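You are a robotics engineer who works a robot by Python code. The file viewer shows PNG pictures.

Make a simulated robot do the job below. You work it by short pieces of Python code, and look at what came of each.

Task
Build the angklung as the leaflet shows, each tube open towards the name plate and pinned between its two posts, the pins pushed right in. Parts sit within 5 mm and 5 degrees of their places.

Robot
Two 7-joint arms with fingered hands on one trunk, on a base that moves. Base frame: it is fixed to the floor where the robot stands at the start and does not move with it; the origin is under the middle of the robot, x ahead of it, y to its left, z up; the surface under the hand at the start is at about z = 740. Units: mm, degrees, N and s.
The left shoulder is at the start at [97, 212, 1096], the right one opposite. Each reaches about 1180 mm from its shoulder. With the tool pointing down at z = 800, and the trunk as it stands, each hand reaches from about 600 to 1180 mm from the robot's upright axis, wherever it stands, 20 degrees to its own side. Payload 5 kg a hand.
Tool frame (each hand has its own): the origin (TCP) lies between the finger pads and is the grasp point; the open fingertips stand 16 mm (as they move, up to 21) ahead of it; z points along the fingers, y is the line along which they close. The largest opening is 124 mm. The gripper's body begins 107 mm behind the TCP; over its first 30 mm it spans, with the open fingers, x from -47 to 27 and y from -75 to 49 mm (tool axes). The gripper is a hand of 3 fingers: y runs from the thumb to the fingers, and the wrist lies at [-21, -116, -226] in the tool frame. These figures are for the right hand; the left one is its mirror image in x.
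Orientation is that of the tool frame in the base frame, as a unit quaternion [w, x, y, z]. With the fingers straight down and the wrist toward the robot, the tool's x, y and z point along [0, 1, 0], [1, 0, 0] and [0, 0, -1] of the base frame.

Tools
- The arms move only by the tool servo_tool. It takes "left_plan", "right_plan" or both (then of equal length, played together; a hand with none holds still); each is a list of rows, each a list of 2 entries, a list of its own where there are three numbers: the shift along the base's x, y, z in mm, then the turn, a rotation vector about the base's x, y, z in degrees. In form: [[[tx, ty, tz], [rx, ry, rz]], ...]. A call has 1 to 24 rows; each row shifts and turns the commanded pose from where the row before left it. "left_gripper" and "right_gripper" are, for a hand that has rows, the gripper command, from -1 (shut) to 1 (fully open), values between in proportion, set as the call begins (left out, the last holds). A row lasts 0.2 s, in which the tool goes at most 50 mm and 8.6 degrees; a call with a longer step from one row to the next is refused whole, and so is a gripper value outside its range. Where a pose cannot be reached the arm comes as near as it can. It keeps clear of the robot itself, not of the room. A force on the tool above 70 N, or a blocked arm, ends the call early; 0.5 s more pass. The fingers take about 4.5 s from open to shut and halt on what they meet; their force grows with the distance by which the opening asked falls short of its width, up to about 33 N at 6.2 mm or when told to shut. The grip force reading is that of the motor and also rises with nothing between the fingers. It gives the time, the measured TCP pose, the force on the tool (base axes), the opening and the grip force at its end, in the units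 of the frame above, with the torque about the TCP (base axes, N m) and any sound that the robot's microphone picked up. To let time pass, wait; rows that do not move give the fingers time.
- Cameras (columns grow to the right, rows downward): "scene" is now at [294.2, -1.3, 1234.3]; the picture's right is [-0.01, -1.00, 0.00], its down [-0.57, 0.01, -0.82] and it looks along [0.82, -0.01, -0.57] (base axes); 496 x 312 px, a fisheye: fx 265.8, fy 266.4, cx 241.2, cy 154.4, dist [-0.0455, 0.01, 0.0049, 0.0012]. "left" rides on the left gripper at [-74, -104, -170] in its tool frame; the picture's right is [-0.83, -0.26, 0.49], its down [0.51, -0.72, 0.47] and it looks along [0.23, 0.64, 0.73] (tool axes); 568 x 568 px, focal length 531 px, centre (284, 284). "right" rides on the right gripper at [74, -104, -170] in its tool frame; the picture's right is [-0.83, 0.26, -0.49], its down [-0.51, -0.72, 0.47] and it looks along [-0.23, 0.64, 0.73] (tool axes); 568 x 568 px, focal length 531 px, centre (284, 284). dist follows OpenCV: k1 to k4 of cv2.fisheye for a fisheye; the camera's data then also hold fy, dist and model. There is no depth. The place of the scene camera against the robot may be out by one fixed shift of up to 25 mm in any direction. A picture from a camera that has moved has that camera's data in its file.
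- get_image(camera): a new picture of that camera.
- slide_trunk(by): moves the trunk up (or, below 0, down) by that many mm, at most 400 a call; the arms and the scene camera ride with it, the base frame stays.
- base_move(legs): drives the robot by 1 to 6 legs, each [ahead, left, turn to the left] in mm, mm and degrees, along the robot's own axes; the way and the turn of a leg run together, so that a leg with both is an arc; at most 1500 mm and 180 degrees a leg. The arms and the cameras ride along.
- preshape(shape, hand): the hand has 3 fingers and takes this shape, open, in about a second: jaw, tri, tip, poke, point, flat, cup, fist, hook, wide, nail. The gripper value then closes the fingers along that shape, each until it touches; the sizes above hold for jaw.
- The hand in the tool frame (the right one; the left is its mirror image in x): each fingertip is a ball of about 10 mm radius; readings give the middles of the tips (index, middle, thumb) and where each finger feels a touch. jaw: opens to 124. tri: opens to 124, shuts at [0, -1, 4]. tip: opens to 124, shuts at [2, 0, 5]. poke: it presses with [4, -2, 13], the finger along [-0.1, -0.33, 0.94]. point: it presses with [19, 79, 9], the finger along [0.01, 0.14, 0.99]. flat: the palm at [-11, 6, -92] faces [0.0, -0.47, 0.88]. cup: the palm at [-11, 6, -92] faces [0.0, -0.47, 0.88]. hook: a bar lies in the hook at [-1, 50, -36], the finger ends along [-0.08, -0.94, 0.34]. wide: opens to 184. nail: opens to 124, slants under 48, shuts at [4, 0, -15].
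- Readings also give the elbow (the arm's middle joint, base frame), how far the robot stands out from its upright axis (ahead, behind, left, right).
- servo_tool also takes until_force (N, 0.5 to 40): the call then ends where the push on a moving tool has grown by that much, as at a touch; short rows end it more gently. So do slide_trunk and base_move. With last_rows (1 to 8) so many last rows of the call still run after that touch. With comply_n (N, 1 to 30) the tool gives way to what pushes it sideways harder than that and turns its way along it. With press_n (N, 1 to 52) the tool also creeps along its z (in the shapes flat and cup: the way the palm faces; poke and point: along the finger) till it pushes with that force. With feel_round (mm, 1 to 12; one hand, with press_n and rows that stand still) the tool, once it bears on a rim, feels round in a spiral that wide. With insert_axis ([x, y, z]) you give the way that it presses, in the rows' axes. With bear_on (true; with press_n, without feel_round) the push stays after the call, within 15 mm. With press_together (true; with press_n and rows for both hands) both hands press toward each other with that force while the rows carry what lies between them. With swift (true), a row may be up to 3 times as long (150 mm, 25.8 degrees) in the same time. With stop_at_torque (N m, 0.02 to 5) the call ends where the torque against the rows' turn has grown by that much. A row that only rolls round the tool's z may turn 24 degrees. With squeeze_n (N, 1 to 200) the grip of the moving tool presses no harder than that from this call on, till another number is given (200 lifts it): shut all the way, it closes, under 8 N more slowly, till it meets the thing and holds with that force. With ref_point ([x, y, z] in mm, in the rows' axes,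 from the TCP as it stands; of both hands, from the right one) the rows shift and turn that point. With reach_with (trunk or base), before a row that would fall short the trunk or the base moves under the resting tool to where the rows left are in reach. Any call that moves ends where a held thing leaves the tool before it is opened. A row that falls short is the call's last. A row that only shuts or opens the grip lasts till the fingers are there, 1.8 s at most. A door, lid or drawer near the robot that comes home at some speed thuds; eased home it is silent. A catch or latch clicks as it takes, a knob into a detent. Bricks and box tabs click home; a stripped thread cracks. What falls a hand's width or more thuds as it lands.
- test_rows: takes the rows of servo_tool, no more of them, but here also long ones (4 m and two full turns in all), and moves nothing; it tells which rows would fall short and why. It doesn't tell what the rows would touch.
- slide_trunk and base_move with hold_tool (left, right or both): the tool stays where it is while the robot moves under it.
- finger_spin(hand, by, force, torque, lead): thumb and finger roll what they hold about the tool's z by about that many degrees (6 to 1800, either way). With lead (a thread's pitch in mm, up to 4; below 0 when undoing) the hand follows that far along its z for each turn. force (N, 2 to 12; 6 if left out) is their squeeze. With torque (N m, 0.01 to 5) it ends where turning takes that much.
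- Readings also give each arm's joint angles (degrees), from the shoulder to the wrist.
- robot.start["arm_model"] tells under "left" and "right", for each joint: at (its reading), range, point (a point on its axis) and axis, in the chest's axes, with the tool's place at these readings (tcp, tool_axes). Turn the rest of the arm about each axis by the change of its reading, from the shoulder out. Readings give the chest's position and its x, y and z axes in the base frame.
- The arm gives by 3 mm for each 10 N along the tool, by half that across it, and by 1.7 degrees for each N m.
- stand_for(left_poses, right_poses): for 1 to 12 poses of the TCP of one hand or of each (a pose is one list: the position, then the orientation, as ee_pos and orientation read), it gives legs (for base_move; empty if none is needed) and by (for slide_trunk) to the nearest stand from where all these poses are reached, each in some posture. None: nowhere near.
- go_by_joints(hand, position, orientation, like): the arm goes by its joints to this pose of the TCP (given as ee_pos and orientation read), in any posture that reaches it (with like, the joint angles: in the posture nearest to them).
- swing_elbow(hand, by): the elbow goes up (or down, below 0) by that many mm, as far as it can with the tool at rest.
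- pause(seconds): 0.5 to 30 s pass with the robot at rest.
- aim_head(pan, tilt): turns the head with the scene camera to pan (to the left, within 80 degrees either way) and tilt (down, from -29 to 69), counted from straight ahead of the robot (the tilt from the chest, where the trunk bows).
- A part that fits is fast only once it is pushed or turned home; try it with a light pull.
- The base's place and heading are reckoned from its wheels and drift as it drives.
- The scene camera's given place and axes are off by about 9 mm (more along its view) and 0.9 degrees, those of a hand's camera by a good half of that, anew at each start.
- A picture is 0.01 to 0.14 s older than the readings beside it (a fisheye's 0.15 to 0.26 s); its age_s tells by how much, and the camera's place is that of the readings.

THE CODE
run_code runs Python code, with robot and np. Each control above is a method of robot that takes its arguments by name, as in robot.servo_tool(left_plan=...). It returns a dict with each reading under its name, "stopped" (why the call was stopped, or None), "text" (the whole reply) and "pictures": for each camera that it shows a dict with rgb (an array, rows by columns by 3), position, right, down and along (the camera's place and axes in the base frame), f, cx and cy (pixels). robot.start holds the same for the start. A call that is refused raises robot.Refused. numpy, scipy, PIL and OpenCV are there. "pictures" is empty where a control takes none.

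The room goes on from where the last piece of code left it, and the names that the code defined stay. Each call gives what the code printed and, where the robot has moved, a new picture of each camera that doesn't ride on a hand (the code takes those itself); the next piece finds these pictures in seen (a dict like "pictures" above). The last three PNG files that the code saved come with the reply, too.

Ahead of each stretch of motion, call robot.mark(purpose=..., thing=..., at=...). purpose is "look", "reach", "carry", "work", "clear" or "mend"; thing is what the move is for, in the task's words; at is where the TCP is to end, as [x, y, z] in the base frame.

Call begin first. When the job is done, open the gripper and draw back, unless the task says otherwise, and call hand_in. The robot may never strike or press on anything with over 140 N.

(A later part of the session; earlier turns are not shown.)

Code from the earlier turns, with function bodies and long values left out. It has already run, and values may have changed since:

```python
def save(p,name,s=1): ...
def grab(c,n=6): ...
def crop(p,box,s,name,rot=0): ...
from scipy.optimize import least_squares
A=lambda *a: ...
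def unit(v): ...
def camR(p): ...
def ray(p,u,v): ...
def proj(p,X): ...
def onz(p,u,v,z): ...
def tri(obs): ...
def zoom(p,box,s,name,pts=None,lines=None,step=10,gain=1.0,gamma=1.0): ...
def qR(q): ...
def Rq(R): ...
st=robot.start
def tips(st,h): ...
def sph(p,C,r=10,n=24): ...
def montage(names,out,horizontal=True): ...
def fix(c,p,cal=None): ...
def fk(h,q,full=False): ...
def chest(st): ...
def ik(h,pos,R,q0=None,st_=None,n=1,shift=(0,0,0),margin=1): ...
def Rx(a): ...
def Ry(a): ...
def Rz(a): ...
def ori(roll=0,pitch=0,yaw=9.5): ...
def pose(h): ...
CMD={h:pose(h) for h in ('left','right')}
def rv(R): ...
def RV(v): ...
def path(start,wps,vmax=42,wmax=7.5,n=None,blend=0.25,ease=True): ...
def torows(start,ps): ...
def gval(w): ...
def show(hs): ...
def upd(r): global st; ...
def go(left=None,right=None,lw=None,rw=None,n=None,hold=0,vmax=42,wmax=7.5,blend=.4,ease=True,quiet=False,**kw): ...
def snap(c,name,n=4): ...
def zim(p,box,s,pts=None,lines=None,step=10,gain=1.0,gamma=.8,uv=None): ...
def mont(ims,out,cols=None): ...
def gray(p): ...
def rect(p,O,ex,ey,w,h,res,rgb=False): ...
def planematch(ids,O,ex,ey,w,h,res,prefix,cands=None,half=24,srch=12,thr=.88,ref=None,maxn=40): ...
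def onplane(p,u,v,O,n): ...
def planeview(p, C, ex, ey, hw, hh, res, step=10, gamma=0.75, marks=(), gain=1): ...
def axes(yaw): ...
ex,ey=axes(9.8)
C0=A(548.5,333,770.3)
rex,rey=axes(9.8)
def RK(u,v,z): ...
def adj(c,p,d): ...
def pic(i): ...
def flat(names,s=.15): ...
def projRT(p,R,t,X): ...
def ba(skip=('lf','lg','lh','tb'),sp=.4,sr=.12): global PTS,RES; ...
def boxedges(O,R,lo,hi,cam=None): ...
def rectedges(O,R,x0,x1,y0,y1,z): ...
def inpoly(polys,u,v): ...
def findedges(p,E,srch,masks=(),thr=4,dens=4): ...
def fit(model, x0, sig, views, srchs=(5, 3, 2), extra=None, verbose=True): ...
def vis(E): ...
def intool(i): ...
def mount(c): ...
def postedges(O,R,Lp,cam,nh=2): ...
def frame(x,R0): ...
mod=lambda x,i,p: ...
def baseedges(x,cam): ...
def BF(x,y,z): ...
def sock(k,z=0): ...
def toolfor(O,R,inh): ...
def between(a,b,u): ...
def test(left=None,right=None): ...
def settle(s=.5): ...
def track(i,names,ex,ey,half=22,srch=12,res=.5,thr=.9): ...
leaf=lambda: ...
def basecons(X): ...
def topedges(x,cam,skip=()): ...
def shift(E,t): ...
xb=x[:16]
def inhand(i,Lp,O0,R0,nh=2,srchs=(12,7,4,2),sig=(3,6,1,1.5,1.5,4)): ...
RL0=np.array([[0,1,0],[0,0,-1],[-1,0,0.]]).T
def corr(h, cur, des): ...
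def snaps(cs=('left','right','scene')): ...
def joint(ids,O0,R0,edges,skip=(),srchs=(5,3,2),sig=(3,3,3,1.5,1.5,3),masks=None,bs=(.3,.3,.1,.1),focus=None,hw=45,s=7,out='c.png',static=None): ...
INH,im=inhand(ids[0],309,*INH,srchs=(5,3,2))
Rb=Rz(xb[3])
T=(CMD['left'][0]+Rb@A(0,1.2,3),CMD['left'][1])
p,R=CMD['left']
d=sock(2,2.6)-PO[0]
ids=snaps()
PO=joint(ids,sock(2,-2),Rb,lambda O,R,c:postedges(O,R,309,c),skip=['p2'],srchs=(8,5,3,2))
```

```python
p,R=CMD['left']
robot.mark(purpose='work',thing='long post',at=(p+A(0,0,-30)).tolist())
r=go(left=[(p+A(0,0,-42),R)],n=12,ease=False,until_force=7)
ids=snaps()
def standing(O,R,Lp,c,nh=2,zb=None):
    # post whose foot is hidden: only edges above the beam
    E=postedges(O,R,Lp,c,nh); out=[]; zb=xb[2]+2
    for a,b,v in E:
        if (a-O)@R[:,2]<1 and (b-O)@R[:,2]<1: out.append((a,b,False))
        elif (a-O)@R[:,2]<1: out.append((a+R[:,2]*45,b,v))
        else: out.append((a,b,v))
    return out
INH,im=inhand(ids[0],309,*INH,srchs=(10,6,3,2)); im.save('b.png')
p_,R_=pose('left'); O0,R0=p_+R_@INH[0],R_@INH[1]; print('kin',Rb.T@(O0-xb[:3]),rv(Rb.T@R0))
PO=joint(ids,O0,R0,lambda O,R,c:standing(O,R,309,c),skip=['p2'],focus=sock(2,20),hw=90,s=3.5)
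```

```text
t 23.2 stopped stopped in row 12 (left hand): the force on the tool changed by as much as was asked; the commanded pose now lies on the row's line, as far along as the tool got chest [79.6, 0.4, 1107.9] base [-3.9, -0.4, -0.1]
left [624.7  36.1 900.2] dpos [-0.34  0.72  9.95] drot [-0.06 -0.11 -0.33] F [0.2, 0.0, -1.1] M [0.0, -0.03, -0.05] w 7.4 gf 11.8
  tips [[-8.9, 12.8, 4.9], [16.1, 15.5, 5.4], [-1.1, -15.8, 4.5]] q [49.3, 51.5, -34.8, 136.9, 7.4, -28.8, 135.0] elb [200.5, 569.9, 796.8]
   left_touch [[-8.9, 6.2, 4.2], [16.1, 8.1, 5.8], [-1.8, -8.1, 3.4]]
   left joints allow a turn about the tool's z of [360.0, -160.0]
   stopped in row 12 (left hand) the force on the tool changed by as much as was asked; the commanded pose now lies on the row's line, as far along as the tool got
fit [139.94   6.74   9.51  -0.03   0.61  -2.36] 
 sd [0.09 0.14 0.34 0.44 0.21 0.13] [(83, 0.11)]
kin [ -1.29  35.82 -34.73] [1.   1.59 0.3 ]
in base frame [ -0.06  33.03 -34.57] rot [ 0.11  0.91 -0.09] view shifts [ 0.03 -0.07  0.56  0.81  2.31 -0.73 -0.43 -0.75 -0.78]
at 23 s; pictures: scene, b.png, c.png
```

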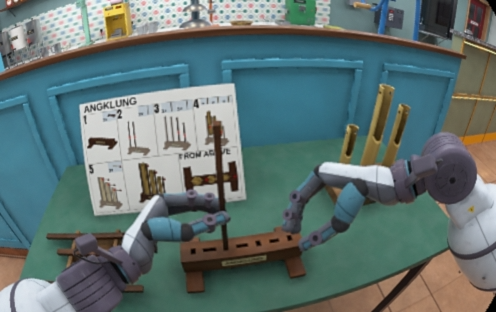

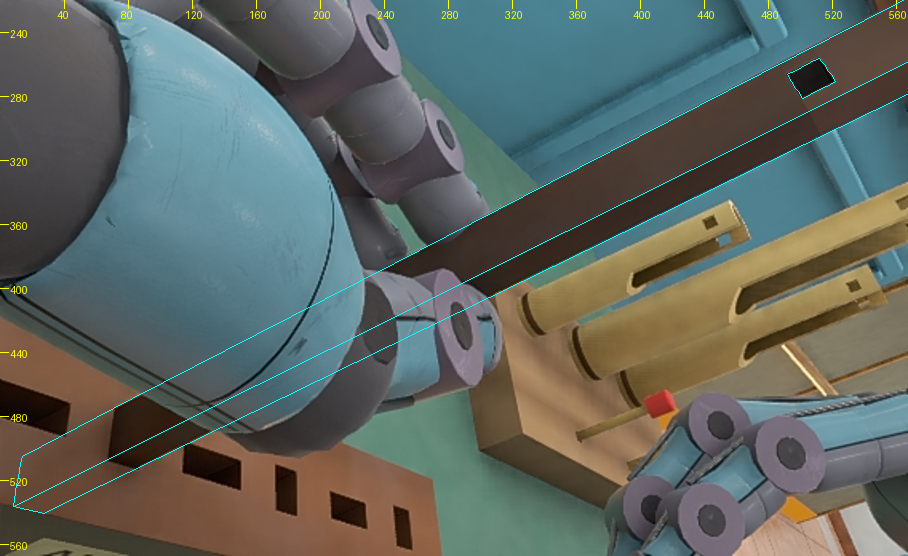

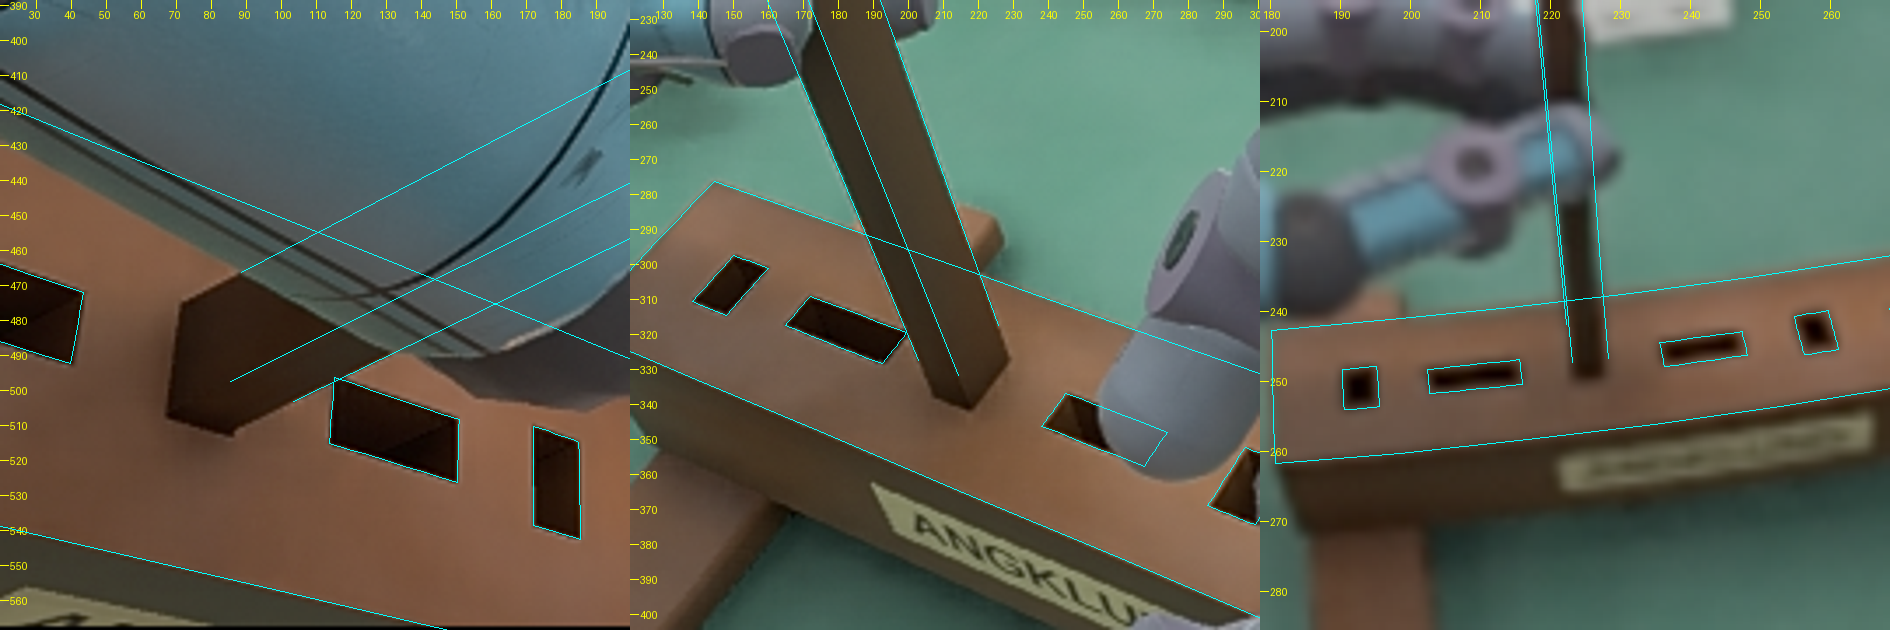

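```python
def depth(h,Lp,k,nh=2):
    global INH
    ids=snaps(); i=ids[0 if h=='left' else 1]
    INH,im=inhand(i,Lp,*INH,nh=nh,srchs=(12,6,3,2))
    p_,R_=pose(h); O0,R0=p_+R_@INH[0],R_@INH[1]
    return joint(ids,O0,R0,lambda O,R,c:standing(O,R,Lp,c,nh),skip=[f'p{k}'],focus=sock(k,20),hw=90,s=3.5)
r=go(left=[],n=6,press_n=9,insert_axis=[0,0,-1],bear_on=True)
PO=depth('left',309,2)
```

```text
t 24.6 stopped None chest [79.6, -0.5, 1107.1] base [-3.9, -0.4, -0.1]
left [623.6  36.8 898.6] dpos [-1.1  0.7 -1.6] drot [ 0.26 -0.09  0.33] F [-0.5, -0.1, 10.1] M [-0.02, -0.03, -0.03] w 8.1 gf 12.2
  tips [[-7.6, 13.0, 4.9], [14.9, 15.6, 4.6], [-2.4, -15.2, 4.0]] q [48.9, 51.2, -34.6, 136.8, 7.0, -29.0, 134.8] elb [197.4, 572.8, 793.6]
   left_mean force [-1.15, -0.17, 6.1]
   left_still pressing with 9
   left_touch [[-7.8, 5.8, 4.7], [15.2, 7.5, 4.3], [-1.9, -7.6, 3.9]]
   right_mean force [0.02, -0.09, -0.01]
   left joints allow a turn about the tool's z of [360.0, -170.0]
fit [138.57   7.1   10.92   0.16  -0.53   0.15] 
 sd [0.09 0.14 0.34 0.43 0.19 0.12] [(83, 0.08)]
in base frame [ -0.04  33.04 -35.27] rot [-0.01  0.84  0.09] view shifts [-0.66  1.3   0.25  1.02  2.3  -0.8  -0.42 -0.84 -0.51]
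at 25 s; pictures: scene, c.png
```

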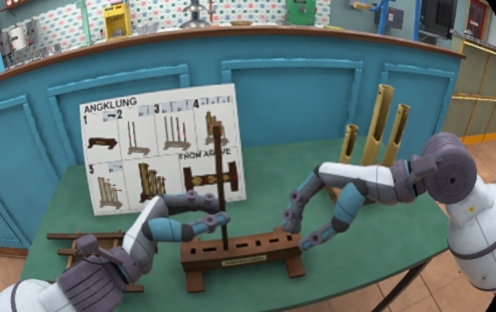

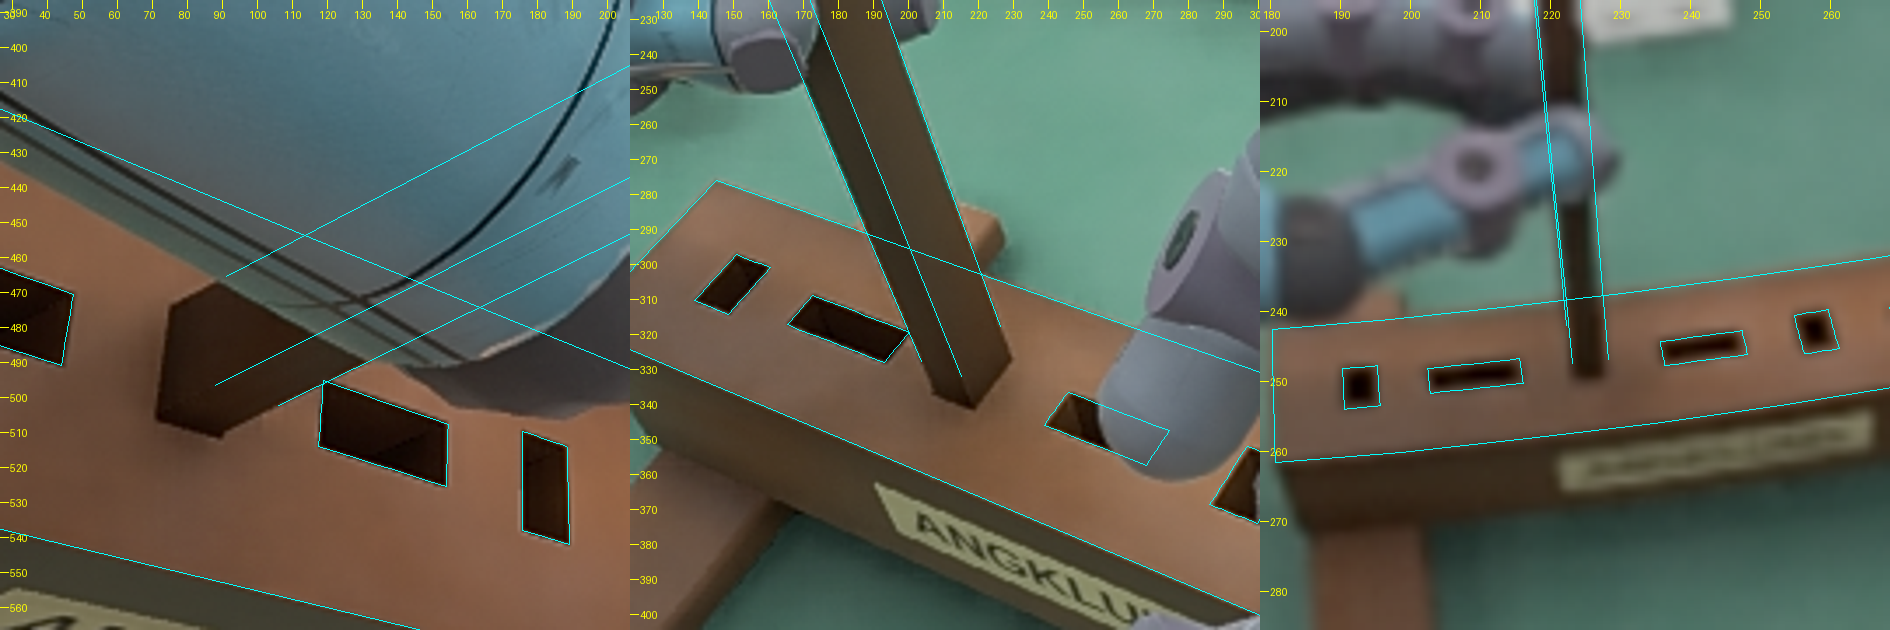

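```python
p,R=CMD['left']
r=go(left=[(p+A(-1,0,4.5),R)],n=2,hold=3)
PO=depth('left',309,2)
```

```text
t 25.7 stopped None chest [80.6, 0.3, 1107.1] base [-3.9, -0.4, -0.1]
left [622.6  36.3 900.7] dpos [ 0.  -0.5 -2.4] drot [-0.03  0.23  0.  ] F [-1.1, -1.4, 1.8] M [-0.05, 0.01, -0.02] w 8.1 gf 12.5
  tips [[-7.6, 13.0, 4.9], [14.9, 15.6, 4.6], [-0.2, -16.5, 3.9]] q [49.1, 51.4, -34.6, 137.1, 7.5, -29.5, 134.8] elb [197.1, 573.4, 798.2]
   left_mean force [-0.81, -0.84, 1.52]
   left_touch [[-6.8, 5.9, 4.8], [15.1, 6.3, 4.3], [-0.9, -8.0, 3.6]]
   right_mean force [-0.15, 0.19, 0.04]
   left joints allow a turn about the tool's z of [360.0, -160.0]
fit [139.65   7.41  11.93   0.16  -0.47   0.15] 
 sd [0.08 0.14 0.35 0.42 0.19 0.12] [(84, 0.08)]
in base frame [ -0.04  32.85 -35.18] rot [-0.4  0.9  0. ] view shifts [-0.93  1.13  0.89  1.2   2.35 -1.   -0.18 -1.07 -0.69]
at 26 s; pictures: scene, c.png
```

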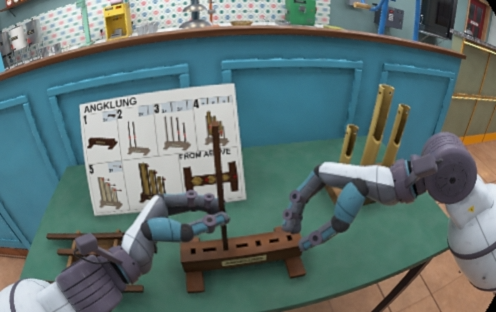

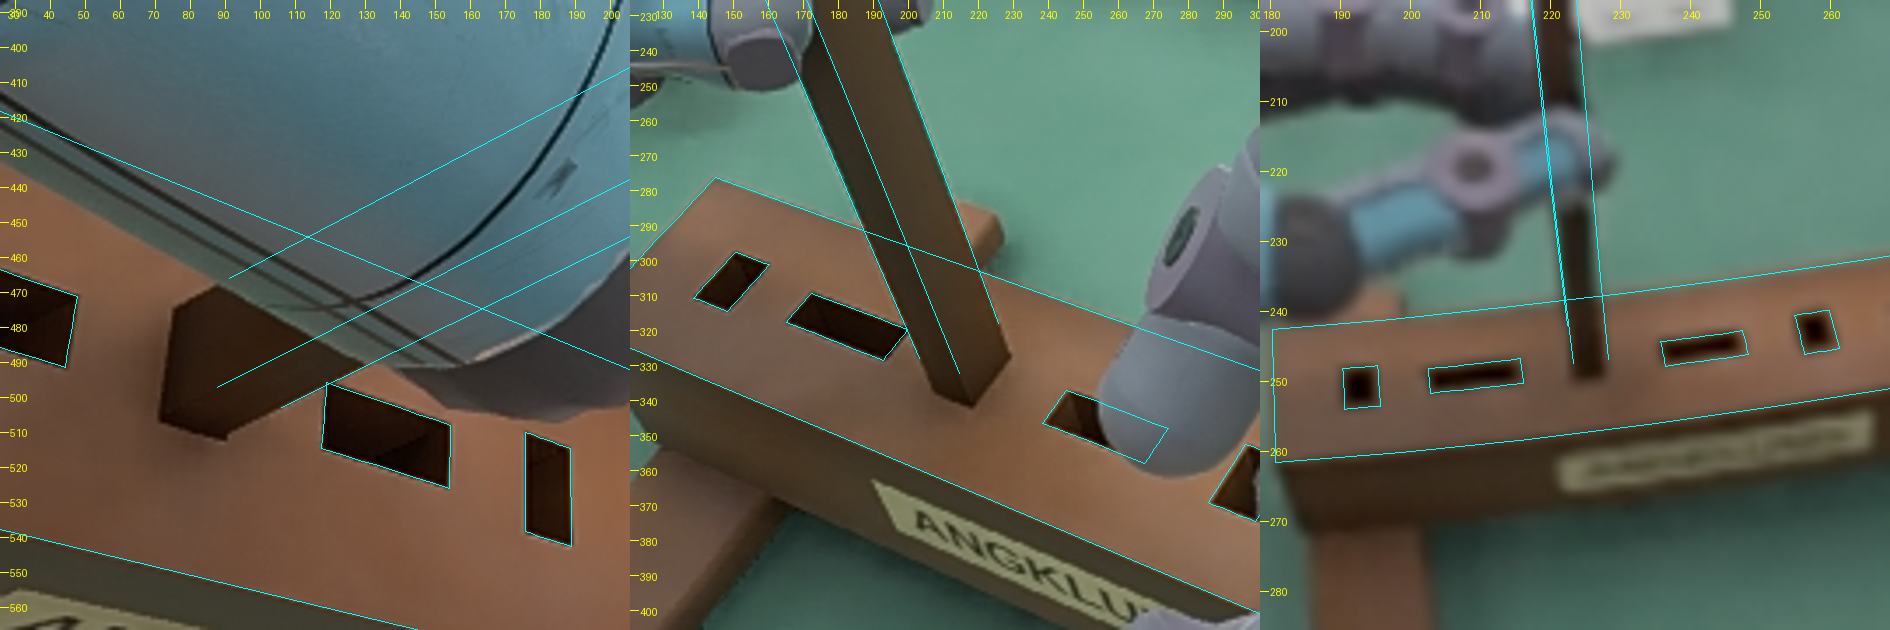

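```python
p,R=CMD['left']
r=go(left=[(p+A(-.5,-.5,2.5),R)],n=1,hold=3)
PO=depth('left',309,2)
```

```text
t 26.6 stopped None chest [80.9, 0.4, 1107.1] base [-3.9, -0.4, -0.1]
left [622.3  36.4 902.3] dpos [ 0.2  0.1 -3.3] drot [0.07 0.36 0.  ] F [-0.4, 0.0, -1.6] M [0.0, 0.0, -0.06] w 8.1 gf 12.0
  tips [[-7.6, 13.0, 4.9], [14.9, 15.6, 4.6], [1.5, -16.0, 4.0]] q [49.5, 51.4, -34.7, 137.3, 7.8, -30.0, 134.7] elb [201.9, 572.6, 799.5]
   left_mean force [-0.41, -0.34, -1.41]
   left_touch [[-7.2, 5.8, 4.7], [14.6, 7.6, 4.3], [-0.4, -7.7, 4.1]]
   right_mean force [0.26, -0.44, -0.34]
   left joints allow a turn about the tool's z of [360.0, -160.0]
fit [140.59   7.14   9.42  -0.17   0.82  -0.08] 
 sd [0.09 0.14 0.35 0.43 0.21 0.12] [(84, 0.12)]
in base frame [ -0.07  33.01 -33.39] rot [0.09 0.76 0.23] view shifts [ 0.71  1.23 -0.69  1.13  2.11 -0.74 -0.23 -0.89 -0.73]
at 27 s; pictures: scene, c.png
```

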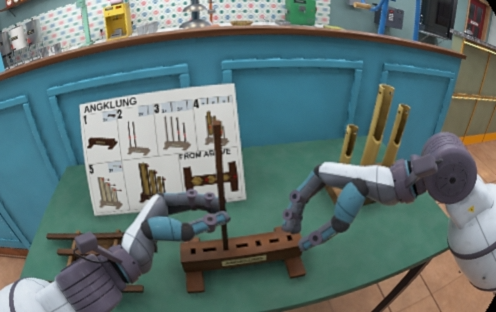

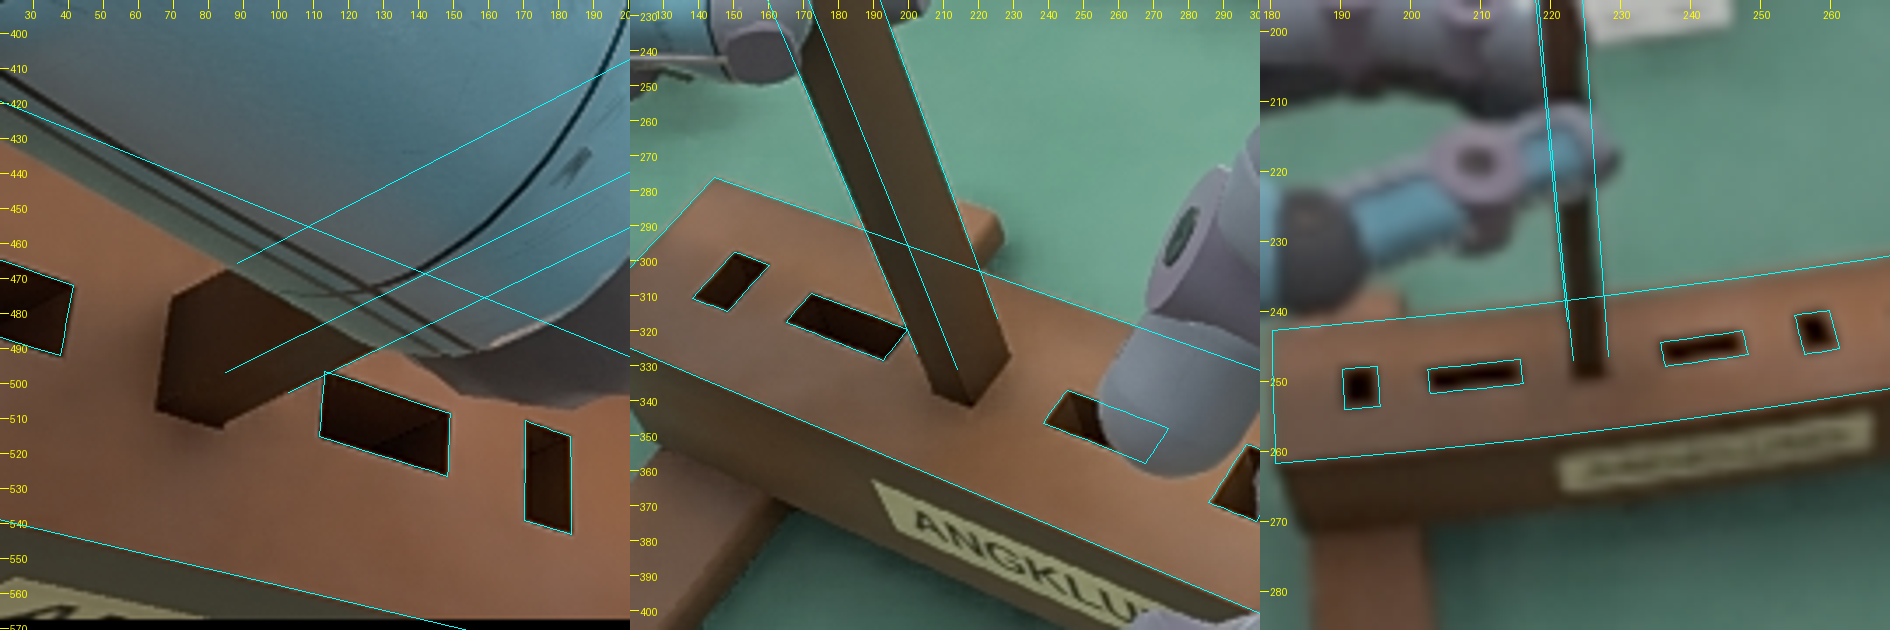

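```python
p,R=CMD['left']
r=go(left=[(p+A(-.5,0,-3),R)],n=1,hold=1,quiet=True)
CMD['left']=(CMD['left'][0]+A(0,0,-3),CMD['left'][1])   # book-keeping: the true command lies 3 mm lower since the press
p,R=CMD['left']
robot.mark(purpose='clear',thing='long post',at=(p+Rb@A(0,60,5)).tolist())
r=go(left=[],lw=26,n=1,quiet=True)
r=go(left=[(p+Rb@A(0,60,5),R)],n=4,quiet=True)
ids=snaps(); idsP2=ids
g=RK(-20,101.3,768)
robot.mark(purpose='reach',thing='second long post',at=g.tolist())
Rg=ori(0,0,9.8)
r=go(left=[(RK(-20,95,850),between(R,Rg,.85)),(RK(-20,101.3,792),Rg)],lw=23)
ids=snaps(); pl=pic(ids[0])
print([np.round([(t-C0)@rex,(t-C0)@rey,t[2]],1) for t in tips(st,'left')])
planeview(pl,C0+ey*50,ex,ey,170,100,.25).save('a.png')
PO=joint(idsP2,sock(2,-35),Rb,lambda O,R,c:standing(O,R,309,c),skip=['p2'],focus=sock(2,20),hw=90,s=3.5,srchs=(8,5,3,2))
```

```text
t 32.9 stopped None chest [80.9, 0.5, 1107.6] base [-3.9, -0.4, -0.1]
left [647.4 371.1 792.2] dpos [2.48 1.15 0.2 ] drot [-0.25  0.06  0.5 ] F [-0.4, 0.1, 0.3] M [0.03, -0.01, -0.01] w 23.7 gf 0.1
  tips [[-9.2, 21.1, 4.4], [17.1, 20.4, 3.4], [-0.1, -22.2, 3.9]] q [76.6, 76.9, -47.3, 128.2, 46.8, -72.5, 62.1] elb [201.5, 672.7, 1010.9]
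   left joints allow a turn about the tool's z of [230.0, -110.0]
[array([-11.7, 125.1, 787.8]), array([-38. , 124.2, 788.7]), array([-20.4,  81.7, 788.3])]
in base frame [  0.07  32.58 -35.66] rot [-0.06 -0.03  0.61] view shifts [ 0.77  0.63  0.58  0.98  1.56 -0.47 -0.25 -1.21 -0.63]
at 33 s; pictures: scene, a.png, c.png
```

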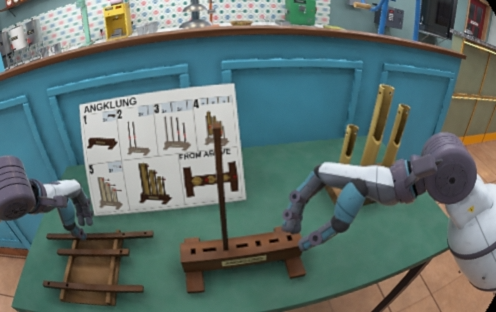

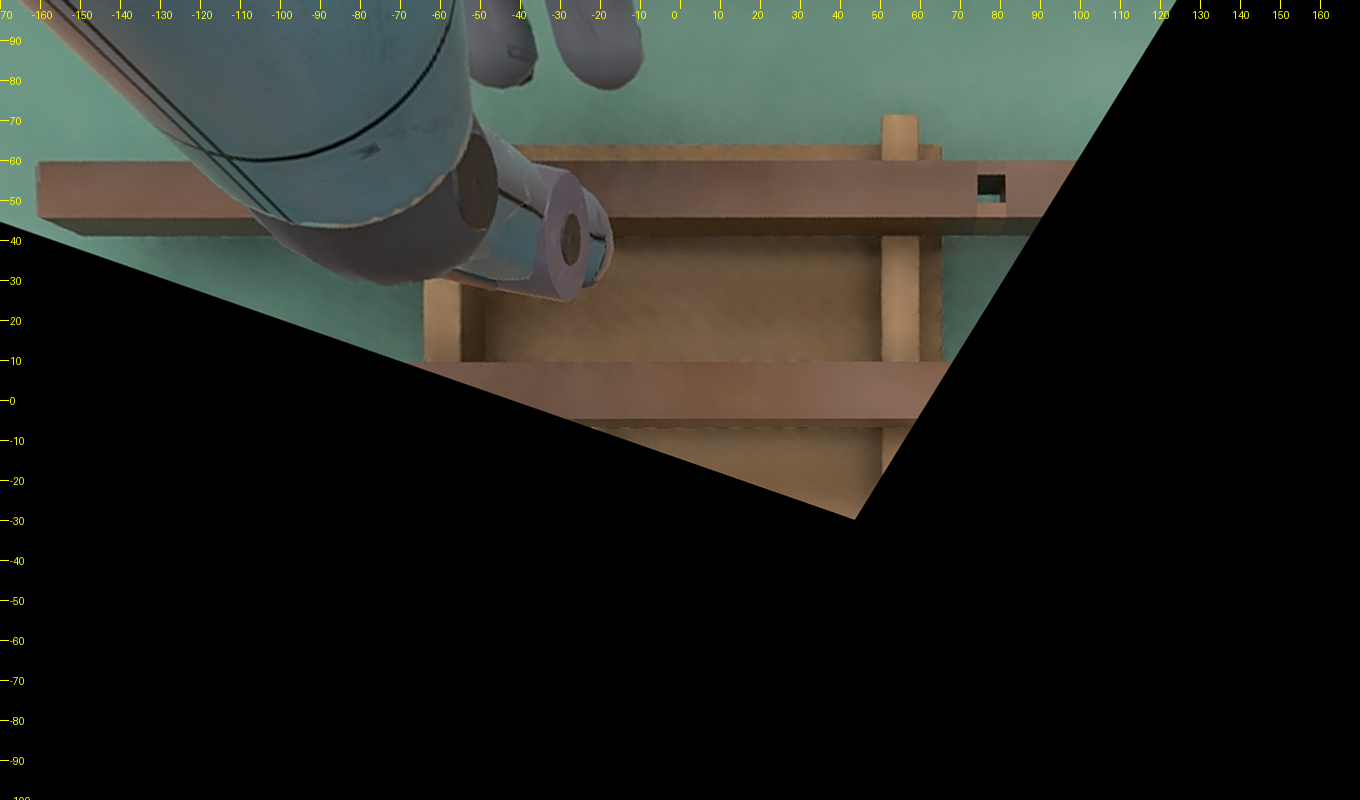

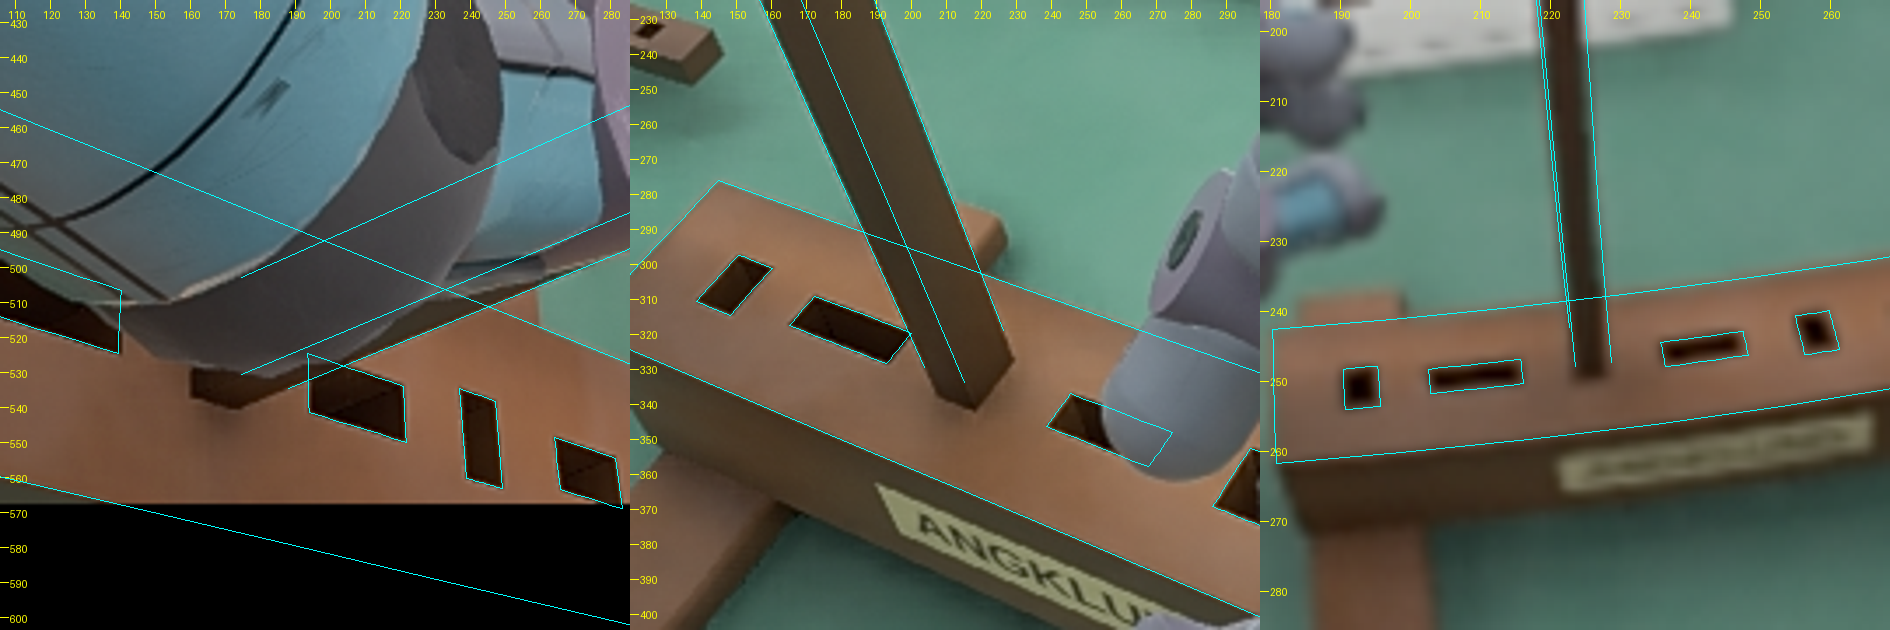

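```python
p,R=CMD['left']
r=go(left=[(p+A(0,0,-24.5),R)],n=5,until_force=4)
if not r['stopped']:
    r=go(left=[],lw=0,n=2,squeeze_n=12)
    ids=snaps(('left',))
    def guess(h,d):
        t=np.array(st[h+'_touch']); a=np.degrees(np.arctan2(t[1,1]-t[0,1],abs(t[1,0]-t[0,0]))); print('touch angle',a)
        return a
    a=guess('left',138)
    best=None
    INH,im=inhand(ids[0],309,(138,138*np.sin(np.radians(a)),5),Rz(a)@RL0,srchs=(16,10,6,3,2)); im.save('b.png')
```

```text
t 34.4 stopped None chest [80.8, 0.5, 1107.6] base [-3.9, -0.4, -0.1]
left [647.4 369.7 766.8] dpos [ 2.48 -0.25 -0.7 ] drot [-0.16 -0.01  0.5 ] F [0.2, 0.0, -0.4] M [-0.01, -0.03, -0.01] w 23.7 gf 0.2
  tips [[-9.2, 21.1, 4.4], [17.1, 20.4, 3.4], [-0.1, -22.2, 3.9]] q [74.4, 76.4, -48.2, 127.6, 44.0, -70.7, 63.1] elb [201.1, 669.1, 998.6]
   left joints allow a turn about the tool's z of [230.0, -110.0]
t 35.9 stopped None chest [80.8, 0.4, 1107.6] base [-3.9, -0.4, -0.1]
left [647.2 369.7 766.7] dpos [ 2.28 -0.25 -0.8 ] drot [-0.16 -0.01  0.5 ] F [-1.1, 0.5, 0.1] M [0.02, 0.01, -0.04] w 12.7 gf 11.7
  tips [[-8.6, 15.0, 3.9], [16.4, 15.3, 4.7], [0.2, -14.7, 2.9]] q [74.4, 76.5, -48.2, 127.7, 44.0, -70.7, 63.1] elb [204.0, 670.0, 1003.2]
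   left_mean force [0.01, -0.05, 0.3]
   left_touch [[-9.3, 7.9, 4.5], [16.0, 8.3, 3.9], [0.4, -6.1, 2.6]]
   right_mean force [0.0, -0.31, 0.01]
   left joints allow a turn about the tool's z of [230.0, -110.0]
touch angle 0.905786660110643
fit [137.39   0.94   1.75   1.27   0.49  -0.76] 
 sd [0.14 0.16 0.29 0.41 0.21 0.13] [(105, 0.07)]
at 36 s; pictures: scene, b.png
```

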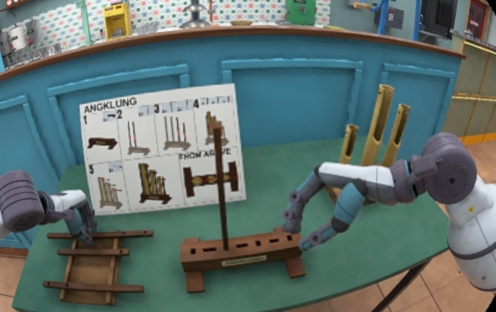

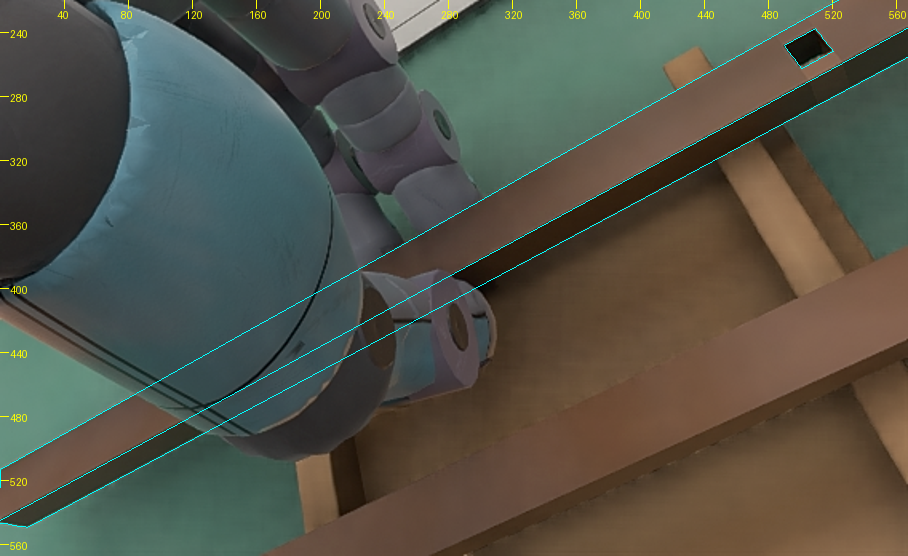

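```python
T1=toolfor(sock(1,9),Rb,INH); p0,R0_=CMD['left']
WL=[(p0+A(0,0,40),R0_),(p0+A(-20,-45,130),between(R0_,T1[1],.33)),(T1[0]+Rb@A(0,35,25),T1[1]),T1]
def segdist(a0,a1,b0,b1):
    a=np.linspace(a0,a1,40); b=np.linspace(b0,b1,40); return np.linalg.norm(a[:,None]-b[None],axis=2).min()
ps=path(CMD['left'],WL,blend=.4); print(len(ps))
print([round(segdist(p+R@INH[0],p+R@(INH[0]+INH[1][:,2]*309),sock(2),sock(2,275))) for p,R in ps]); print([round((p+R@INH[0])[2]) for p,R in ps])
robot.mark(purpose='carry',thing='second long post',at=T1[0].tolist())
r=go(left=WL,hold=1)
def held(h,Lp,k,nh=2,**kw):
    global INH,ids
    ids=snaps(); i=ids[0 if h=='left' else 1]
    INH,im=inhand(i,Lp,*INH,nh=nh,srchs=(16,10,6,3,2)); im.save('b.png')
    p_,R_=pose(h); O0,R0=p_+R_@INH[0],R_@INH[1]; print('kin',Rb.T@(O0-xb[:3]),rv(Rb.T@R0))
    return joint(ids,O0,R0,lambda O,R,c:postedges(O,R,Lp,c,nh),**kw)
PO=held('left',309,1,skip=['p1','p2'])
```

```text
16
[180, 177, 167, 159, 152, 144, 136, 126, 118, 112, 111, 112, 109, 99, 78, 66]
[780, 804, 811, 816, 821, 822, 820, 816, 813, 812, 813, 816, 821, 825, 812, 804]
t 39.9 stopped None chest [80.7, 0.5, 1107.4] base [-3.9, -0.4, -0.1]
left [610.6  94.9 939.5] dpos [ 0.32 -2.15 -1.5 ] drot [-0.13 -0.06 -0.27] F [-0.7, -0.1, -0.5] M [0.0, 0.01, 0.01] w 13.0 gf 11.8
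  tips [[-8.6, 15.0, 3.9], [16.4, 15.3, 4.7], [0.2, -14.7, 2.9]] q [45.8, 63.1, -28.7, 136.5, 3.9, -13.6, 145.4] elb [168.5, 631.0, 873.2]
   left_touch [[-9.0, 7.2, 4.1], [16.1, 8.1, 4.1], [-0.2, -6.4, 3.1]]
   left joints allow a turn about the tool's z of [360.0, -170.0]
fit [141.07 -13.65 -22.27 -30.22  -0.99   0.66] 
 sd [0.12 0.85 1.45 0.34 0.48 0.13] [(84, 0.07)]
kin [-14.99 120.25   3.6 ] [-1.05 -0.43 29.96]
in base frame [-15.35 121.96   4.38] rot [-0.45 -0.3  29.93] view shifts [ 0.33 -0.65 -0.13  0.48  0.82  0.56 -1.18  0.13  0.38]
at 40 s; pictures: scene, b.png, c.png
```

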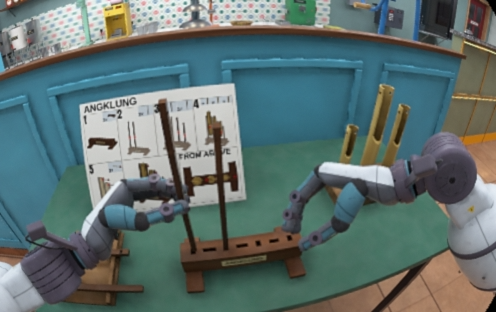

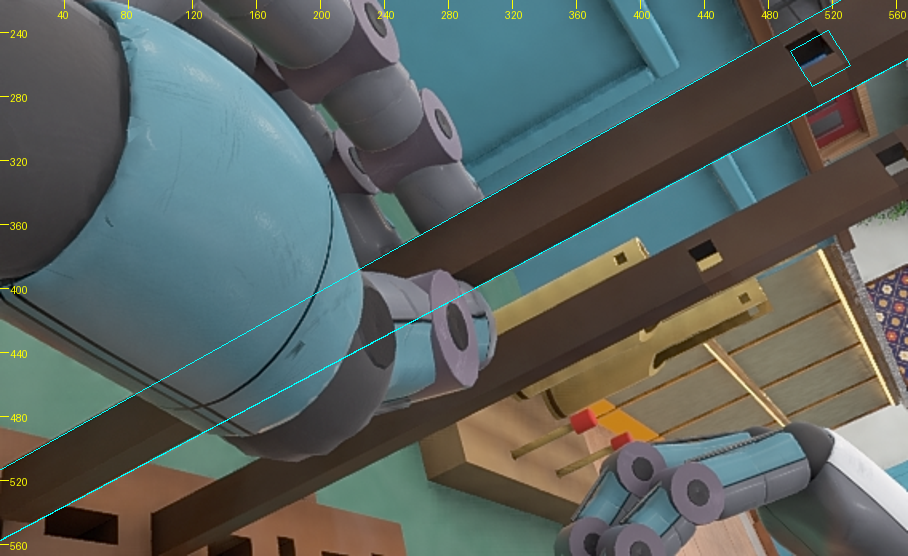

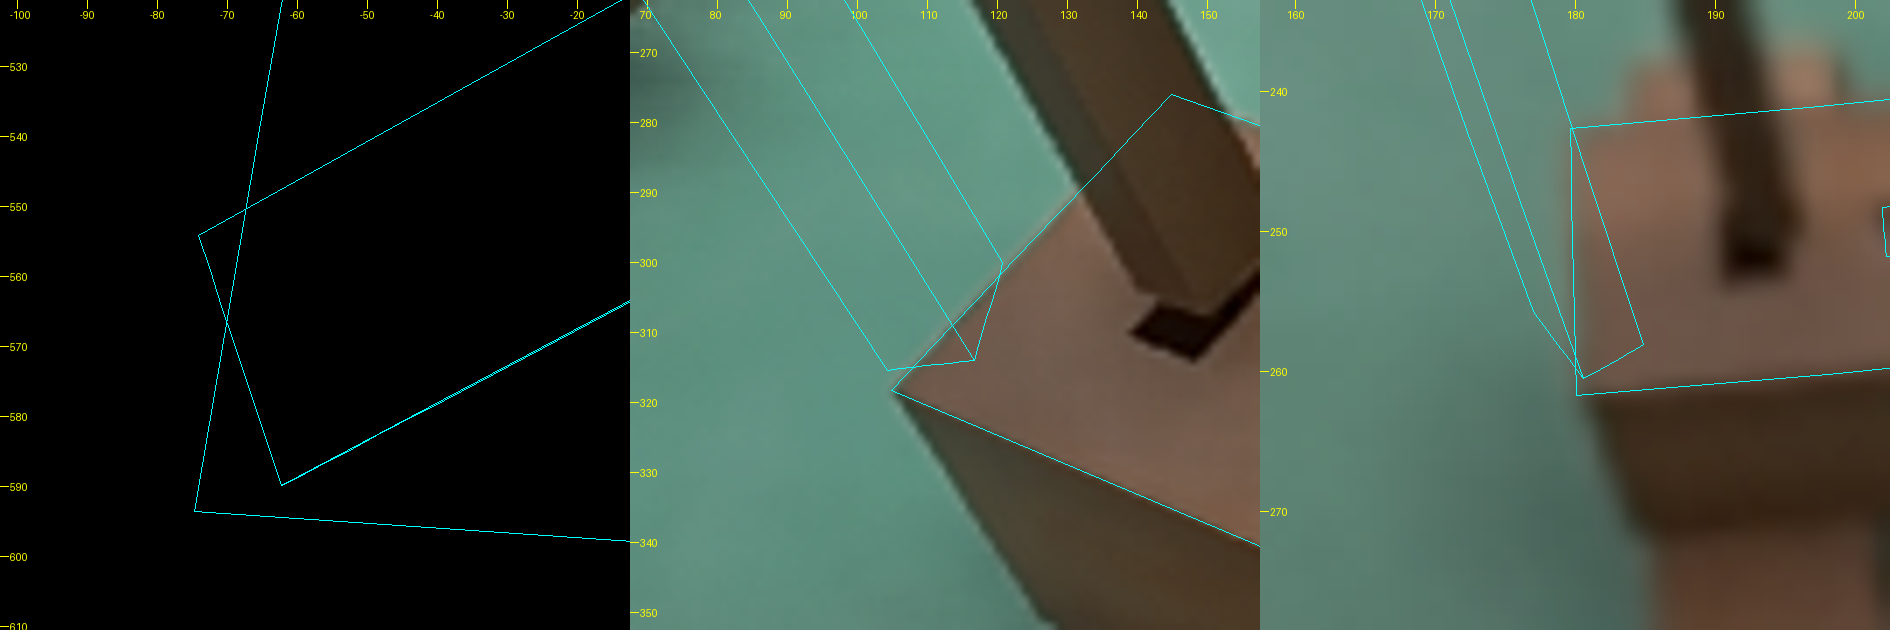

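```python
def fit(model,x0,sig,views,srchs=(5,3,2),extra=None,verbose=True,dens=4):
    x=np.array(x0,float); x0=x.copy(); sig=np.array(sig,float)
    for sr in srchs:
        M=[findedges(p,model(x,i,p),sr if p.get('model')!='fisheye' else max(sr*.4,1.2),mk,dens=dens) for i,(p,mk,sg) in enumerate(views)]
        M=[[np.array([m[j] for m in mm]) for j in range(4)] for mm in M]; c=max(1,sr/3)
        def f(x,parts=False):
            r=[]
            for i,((p,mk,sg),(k,t,q,nn)) in enumerate(zip(views,M)):
                if not len(k): r.append(np.zeros(1)); continue
                E=model(x,i,p); a=np.array([e[0] for e in E])[k]; b=np.array([e[1] for e in E])[k]
                r.append(((proj(p,a+(b-a)*t[:,None])-q)*nn).sum(1)/sg)
            if parts: return r
            r=np.concatenate(r); r=[np.sign(r)*c*np.sqrt(np.log1p((r/c)**2)),(x-x0)/sig]
            if extra: r.append(extra(x))
            return np.concatenate(r)
        s=least_squares(f,x,x_scale=np.minimum(sig,1),ftol=1e-5); x=s.x
    sd=np.sqrt(np.diag(np.linalg.pinv(s.jac.T@s.jac)))
    global LASTSD; LASTSD=sd
    if verbose: print('fit',x,'\n sd',sd)
    print(' n,med',[(len(r),round(float(np.median(np.abs(r))*v[2]),2)) for r,v in zip(f(x,True),views)])
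    return x
INH=frame([137.39,.94,1.75,1.27,.49,-.76],Rz(.906)@RL0)
def held(h,Lp,k,nh=2,new=True,sr=(4,3,2),**kw):
    global INH,ids
    if new: ids=snaps()
    i=ids[0 if h=='left' else 1]
    INH,im=inhand(i,Lp,*INH,nh=nh,srchs=sr); im.save('b.png')
    p_,R_=pose(h); O0,R0=p_+R_@INH[0],R_@INH[1]; print('kin',Rb.T@(O0-xb[:3]),rv(Rb.T@R0))
    return joint(ids,O0,R0,lambda O,R,c:postedges(O,R,Lp,c,nh),**kw)
PO=held('left',309,1,new=False,skip=['p1','p2'])
```

```text
fit [137.38   1.8    2.54  -0.4   -0.37   0.4 ] 
 sd [0.12 0.14 0.26 0.4  0.18 0.11]
 n,med [(104, 0.08)]
kin [ 0.91 95.75  7.52] [-0.51 -0.45  0.14]
 n,med [(187, 0.15), (179, 0.14), (206, 0.39)]
in base frame [ 1.42 95.62  7.6 ] rot [-0.65 -0.59  0.43] view shifts [-0.33  0.43  0.83  0.61  1.11  0.16 -0.38 -0.71 -0.5 ]
at 40 s; pictures: b.png, c.png
```

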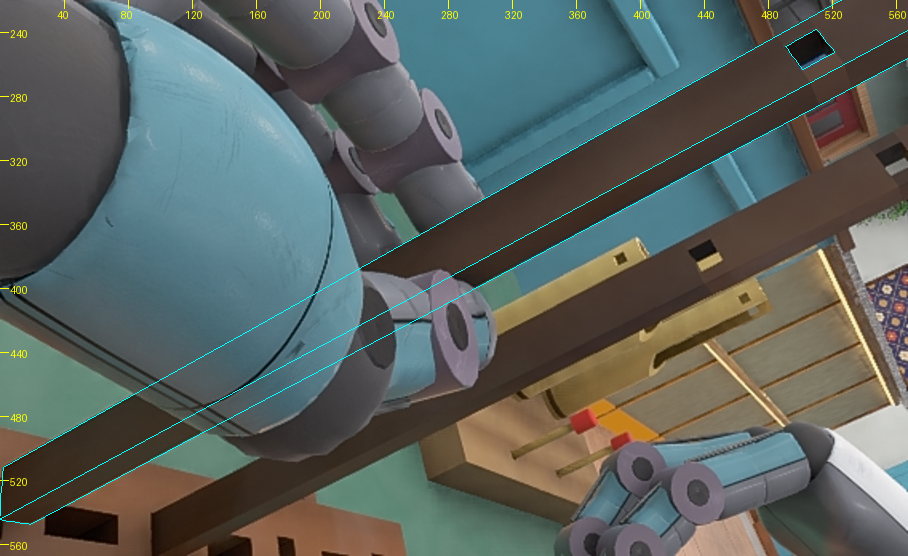

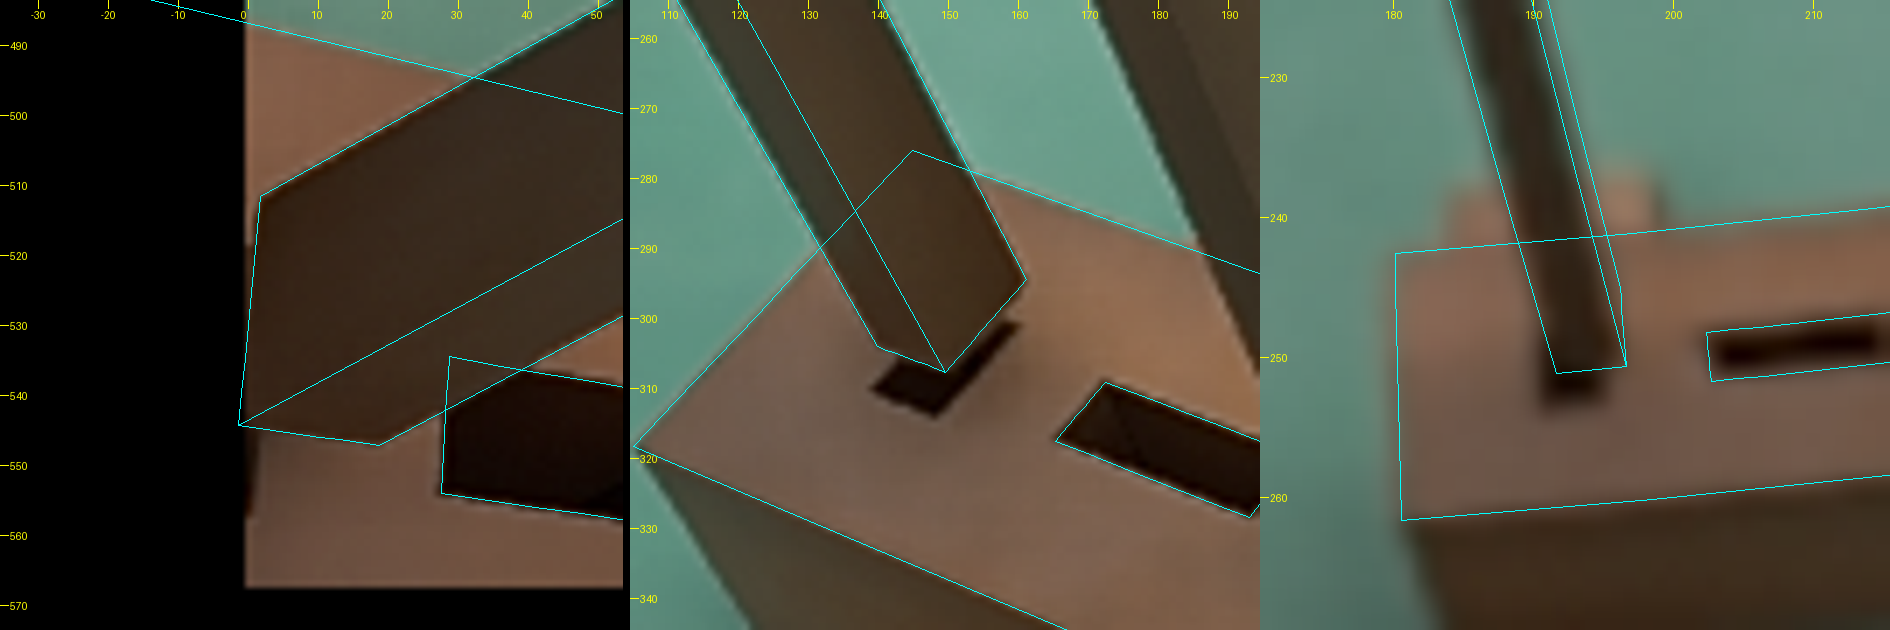

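```python
des=(sock(1,4),Rb); T=corr('left',PO,des)
r=go(left=[T],n=3,hold=1)
PO=held('left',309,1,skip=['p1','p2'])
```

```text
t 40.7 stopped None chest [80.9, 0.4, 1107.4] base [-3.9, -0.4, -0.1]
left [611.   98.2 936.4] dpos [ 1.02 -0.71 -1.05] drot [-0.13  0.17  0.11] F [0.8, -0.3, -1.0] M [0.01, -0.01, 0.0] w 13.0 gf 12.2
  tips [[-8.6, 15.0, 3.9], [16.4, 15.3, 4.7], [0.2, -14.7, 2.9]] q [46.0, 64.0, -29.0, 136.5, 4.6, -13.7, 145.5] elb [168.8, 635.2, 879.5]
   left_touch [[-9.0, 6.6, 3.8], [15.9, 8.0, 4.3], [0.1, -5.2, 2.2]]
   left joints allow a turn about the tool's z of [360.0, -170.0]
fit [137.37   1.73   2.4   -0.02   0.07  -0.04] 
 sd [0.12 0.14 0.26 0.4  0.18 0.11]
 n,med [(102, 0.08)]
kin [ -0.15 100.74   4.39] [0.25 0.4  0.1 ]
 n,med [(203, 0.14), (183, 0.14), (209, 0.3)]
in base frame [  0.11 100.22   3.87] rot [-0.01  0.14  0.44] view shifts [ 0.35  0.39  1.38  0.72  0.99  0.   -0.38 -0.66 -0.55]
at 41 s; pictures: scene, b.png, c.png
```

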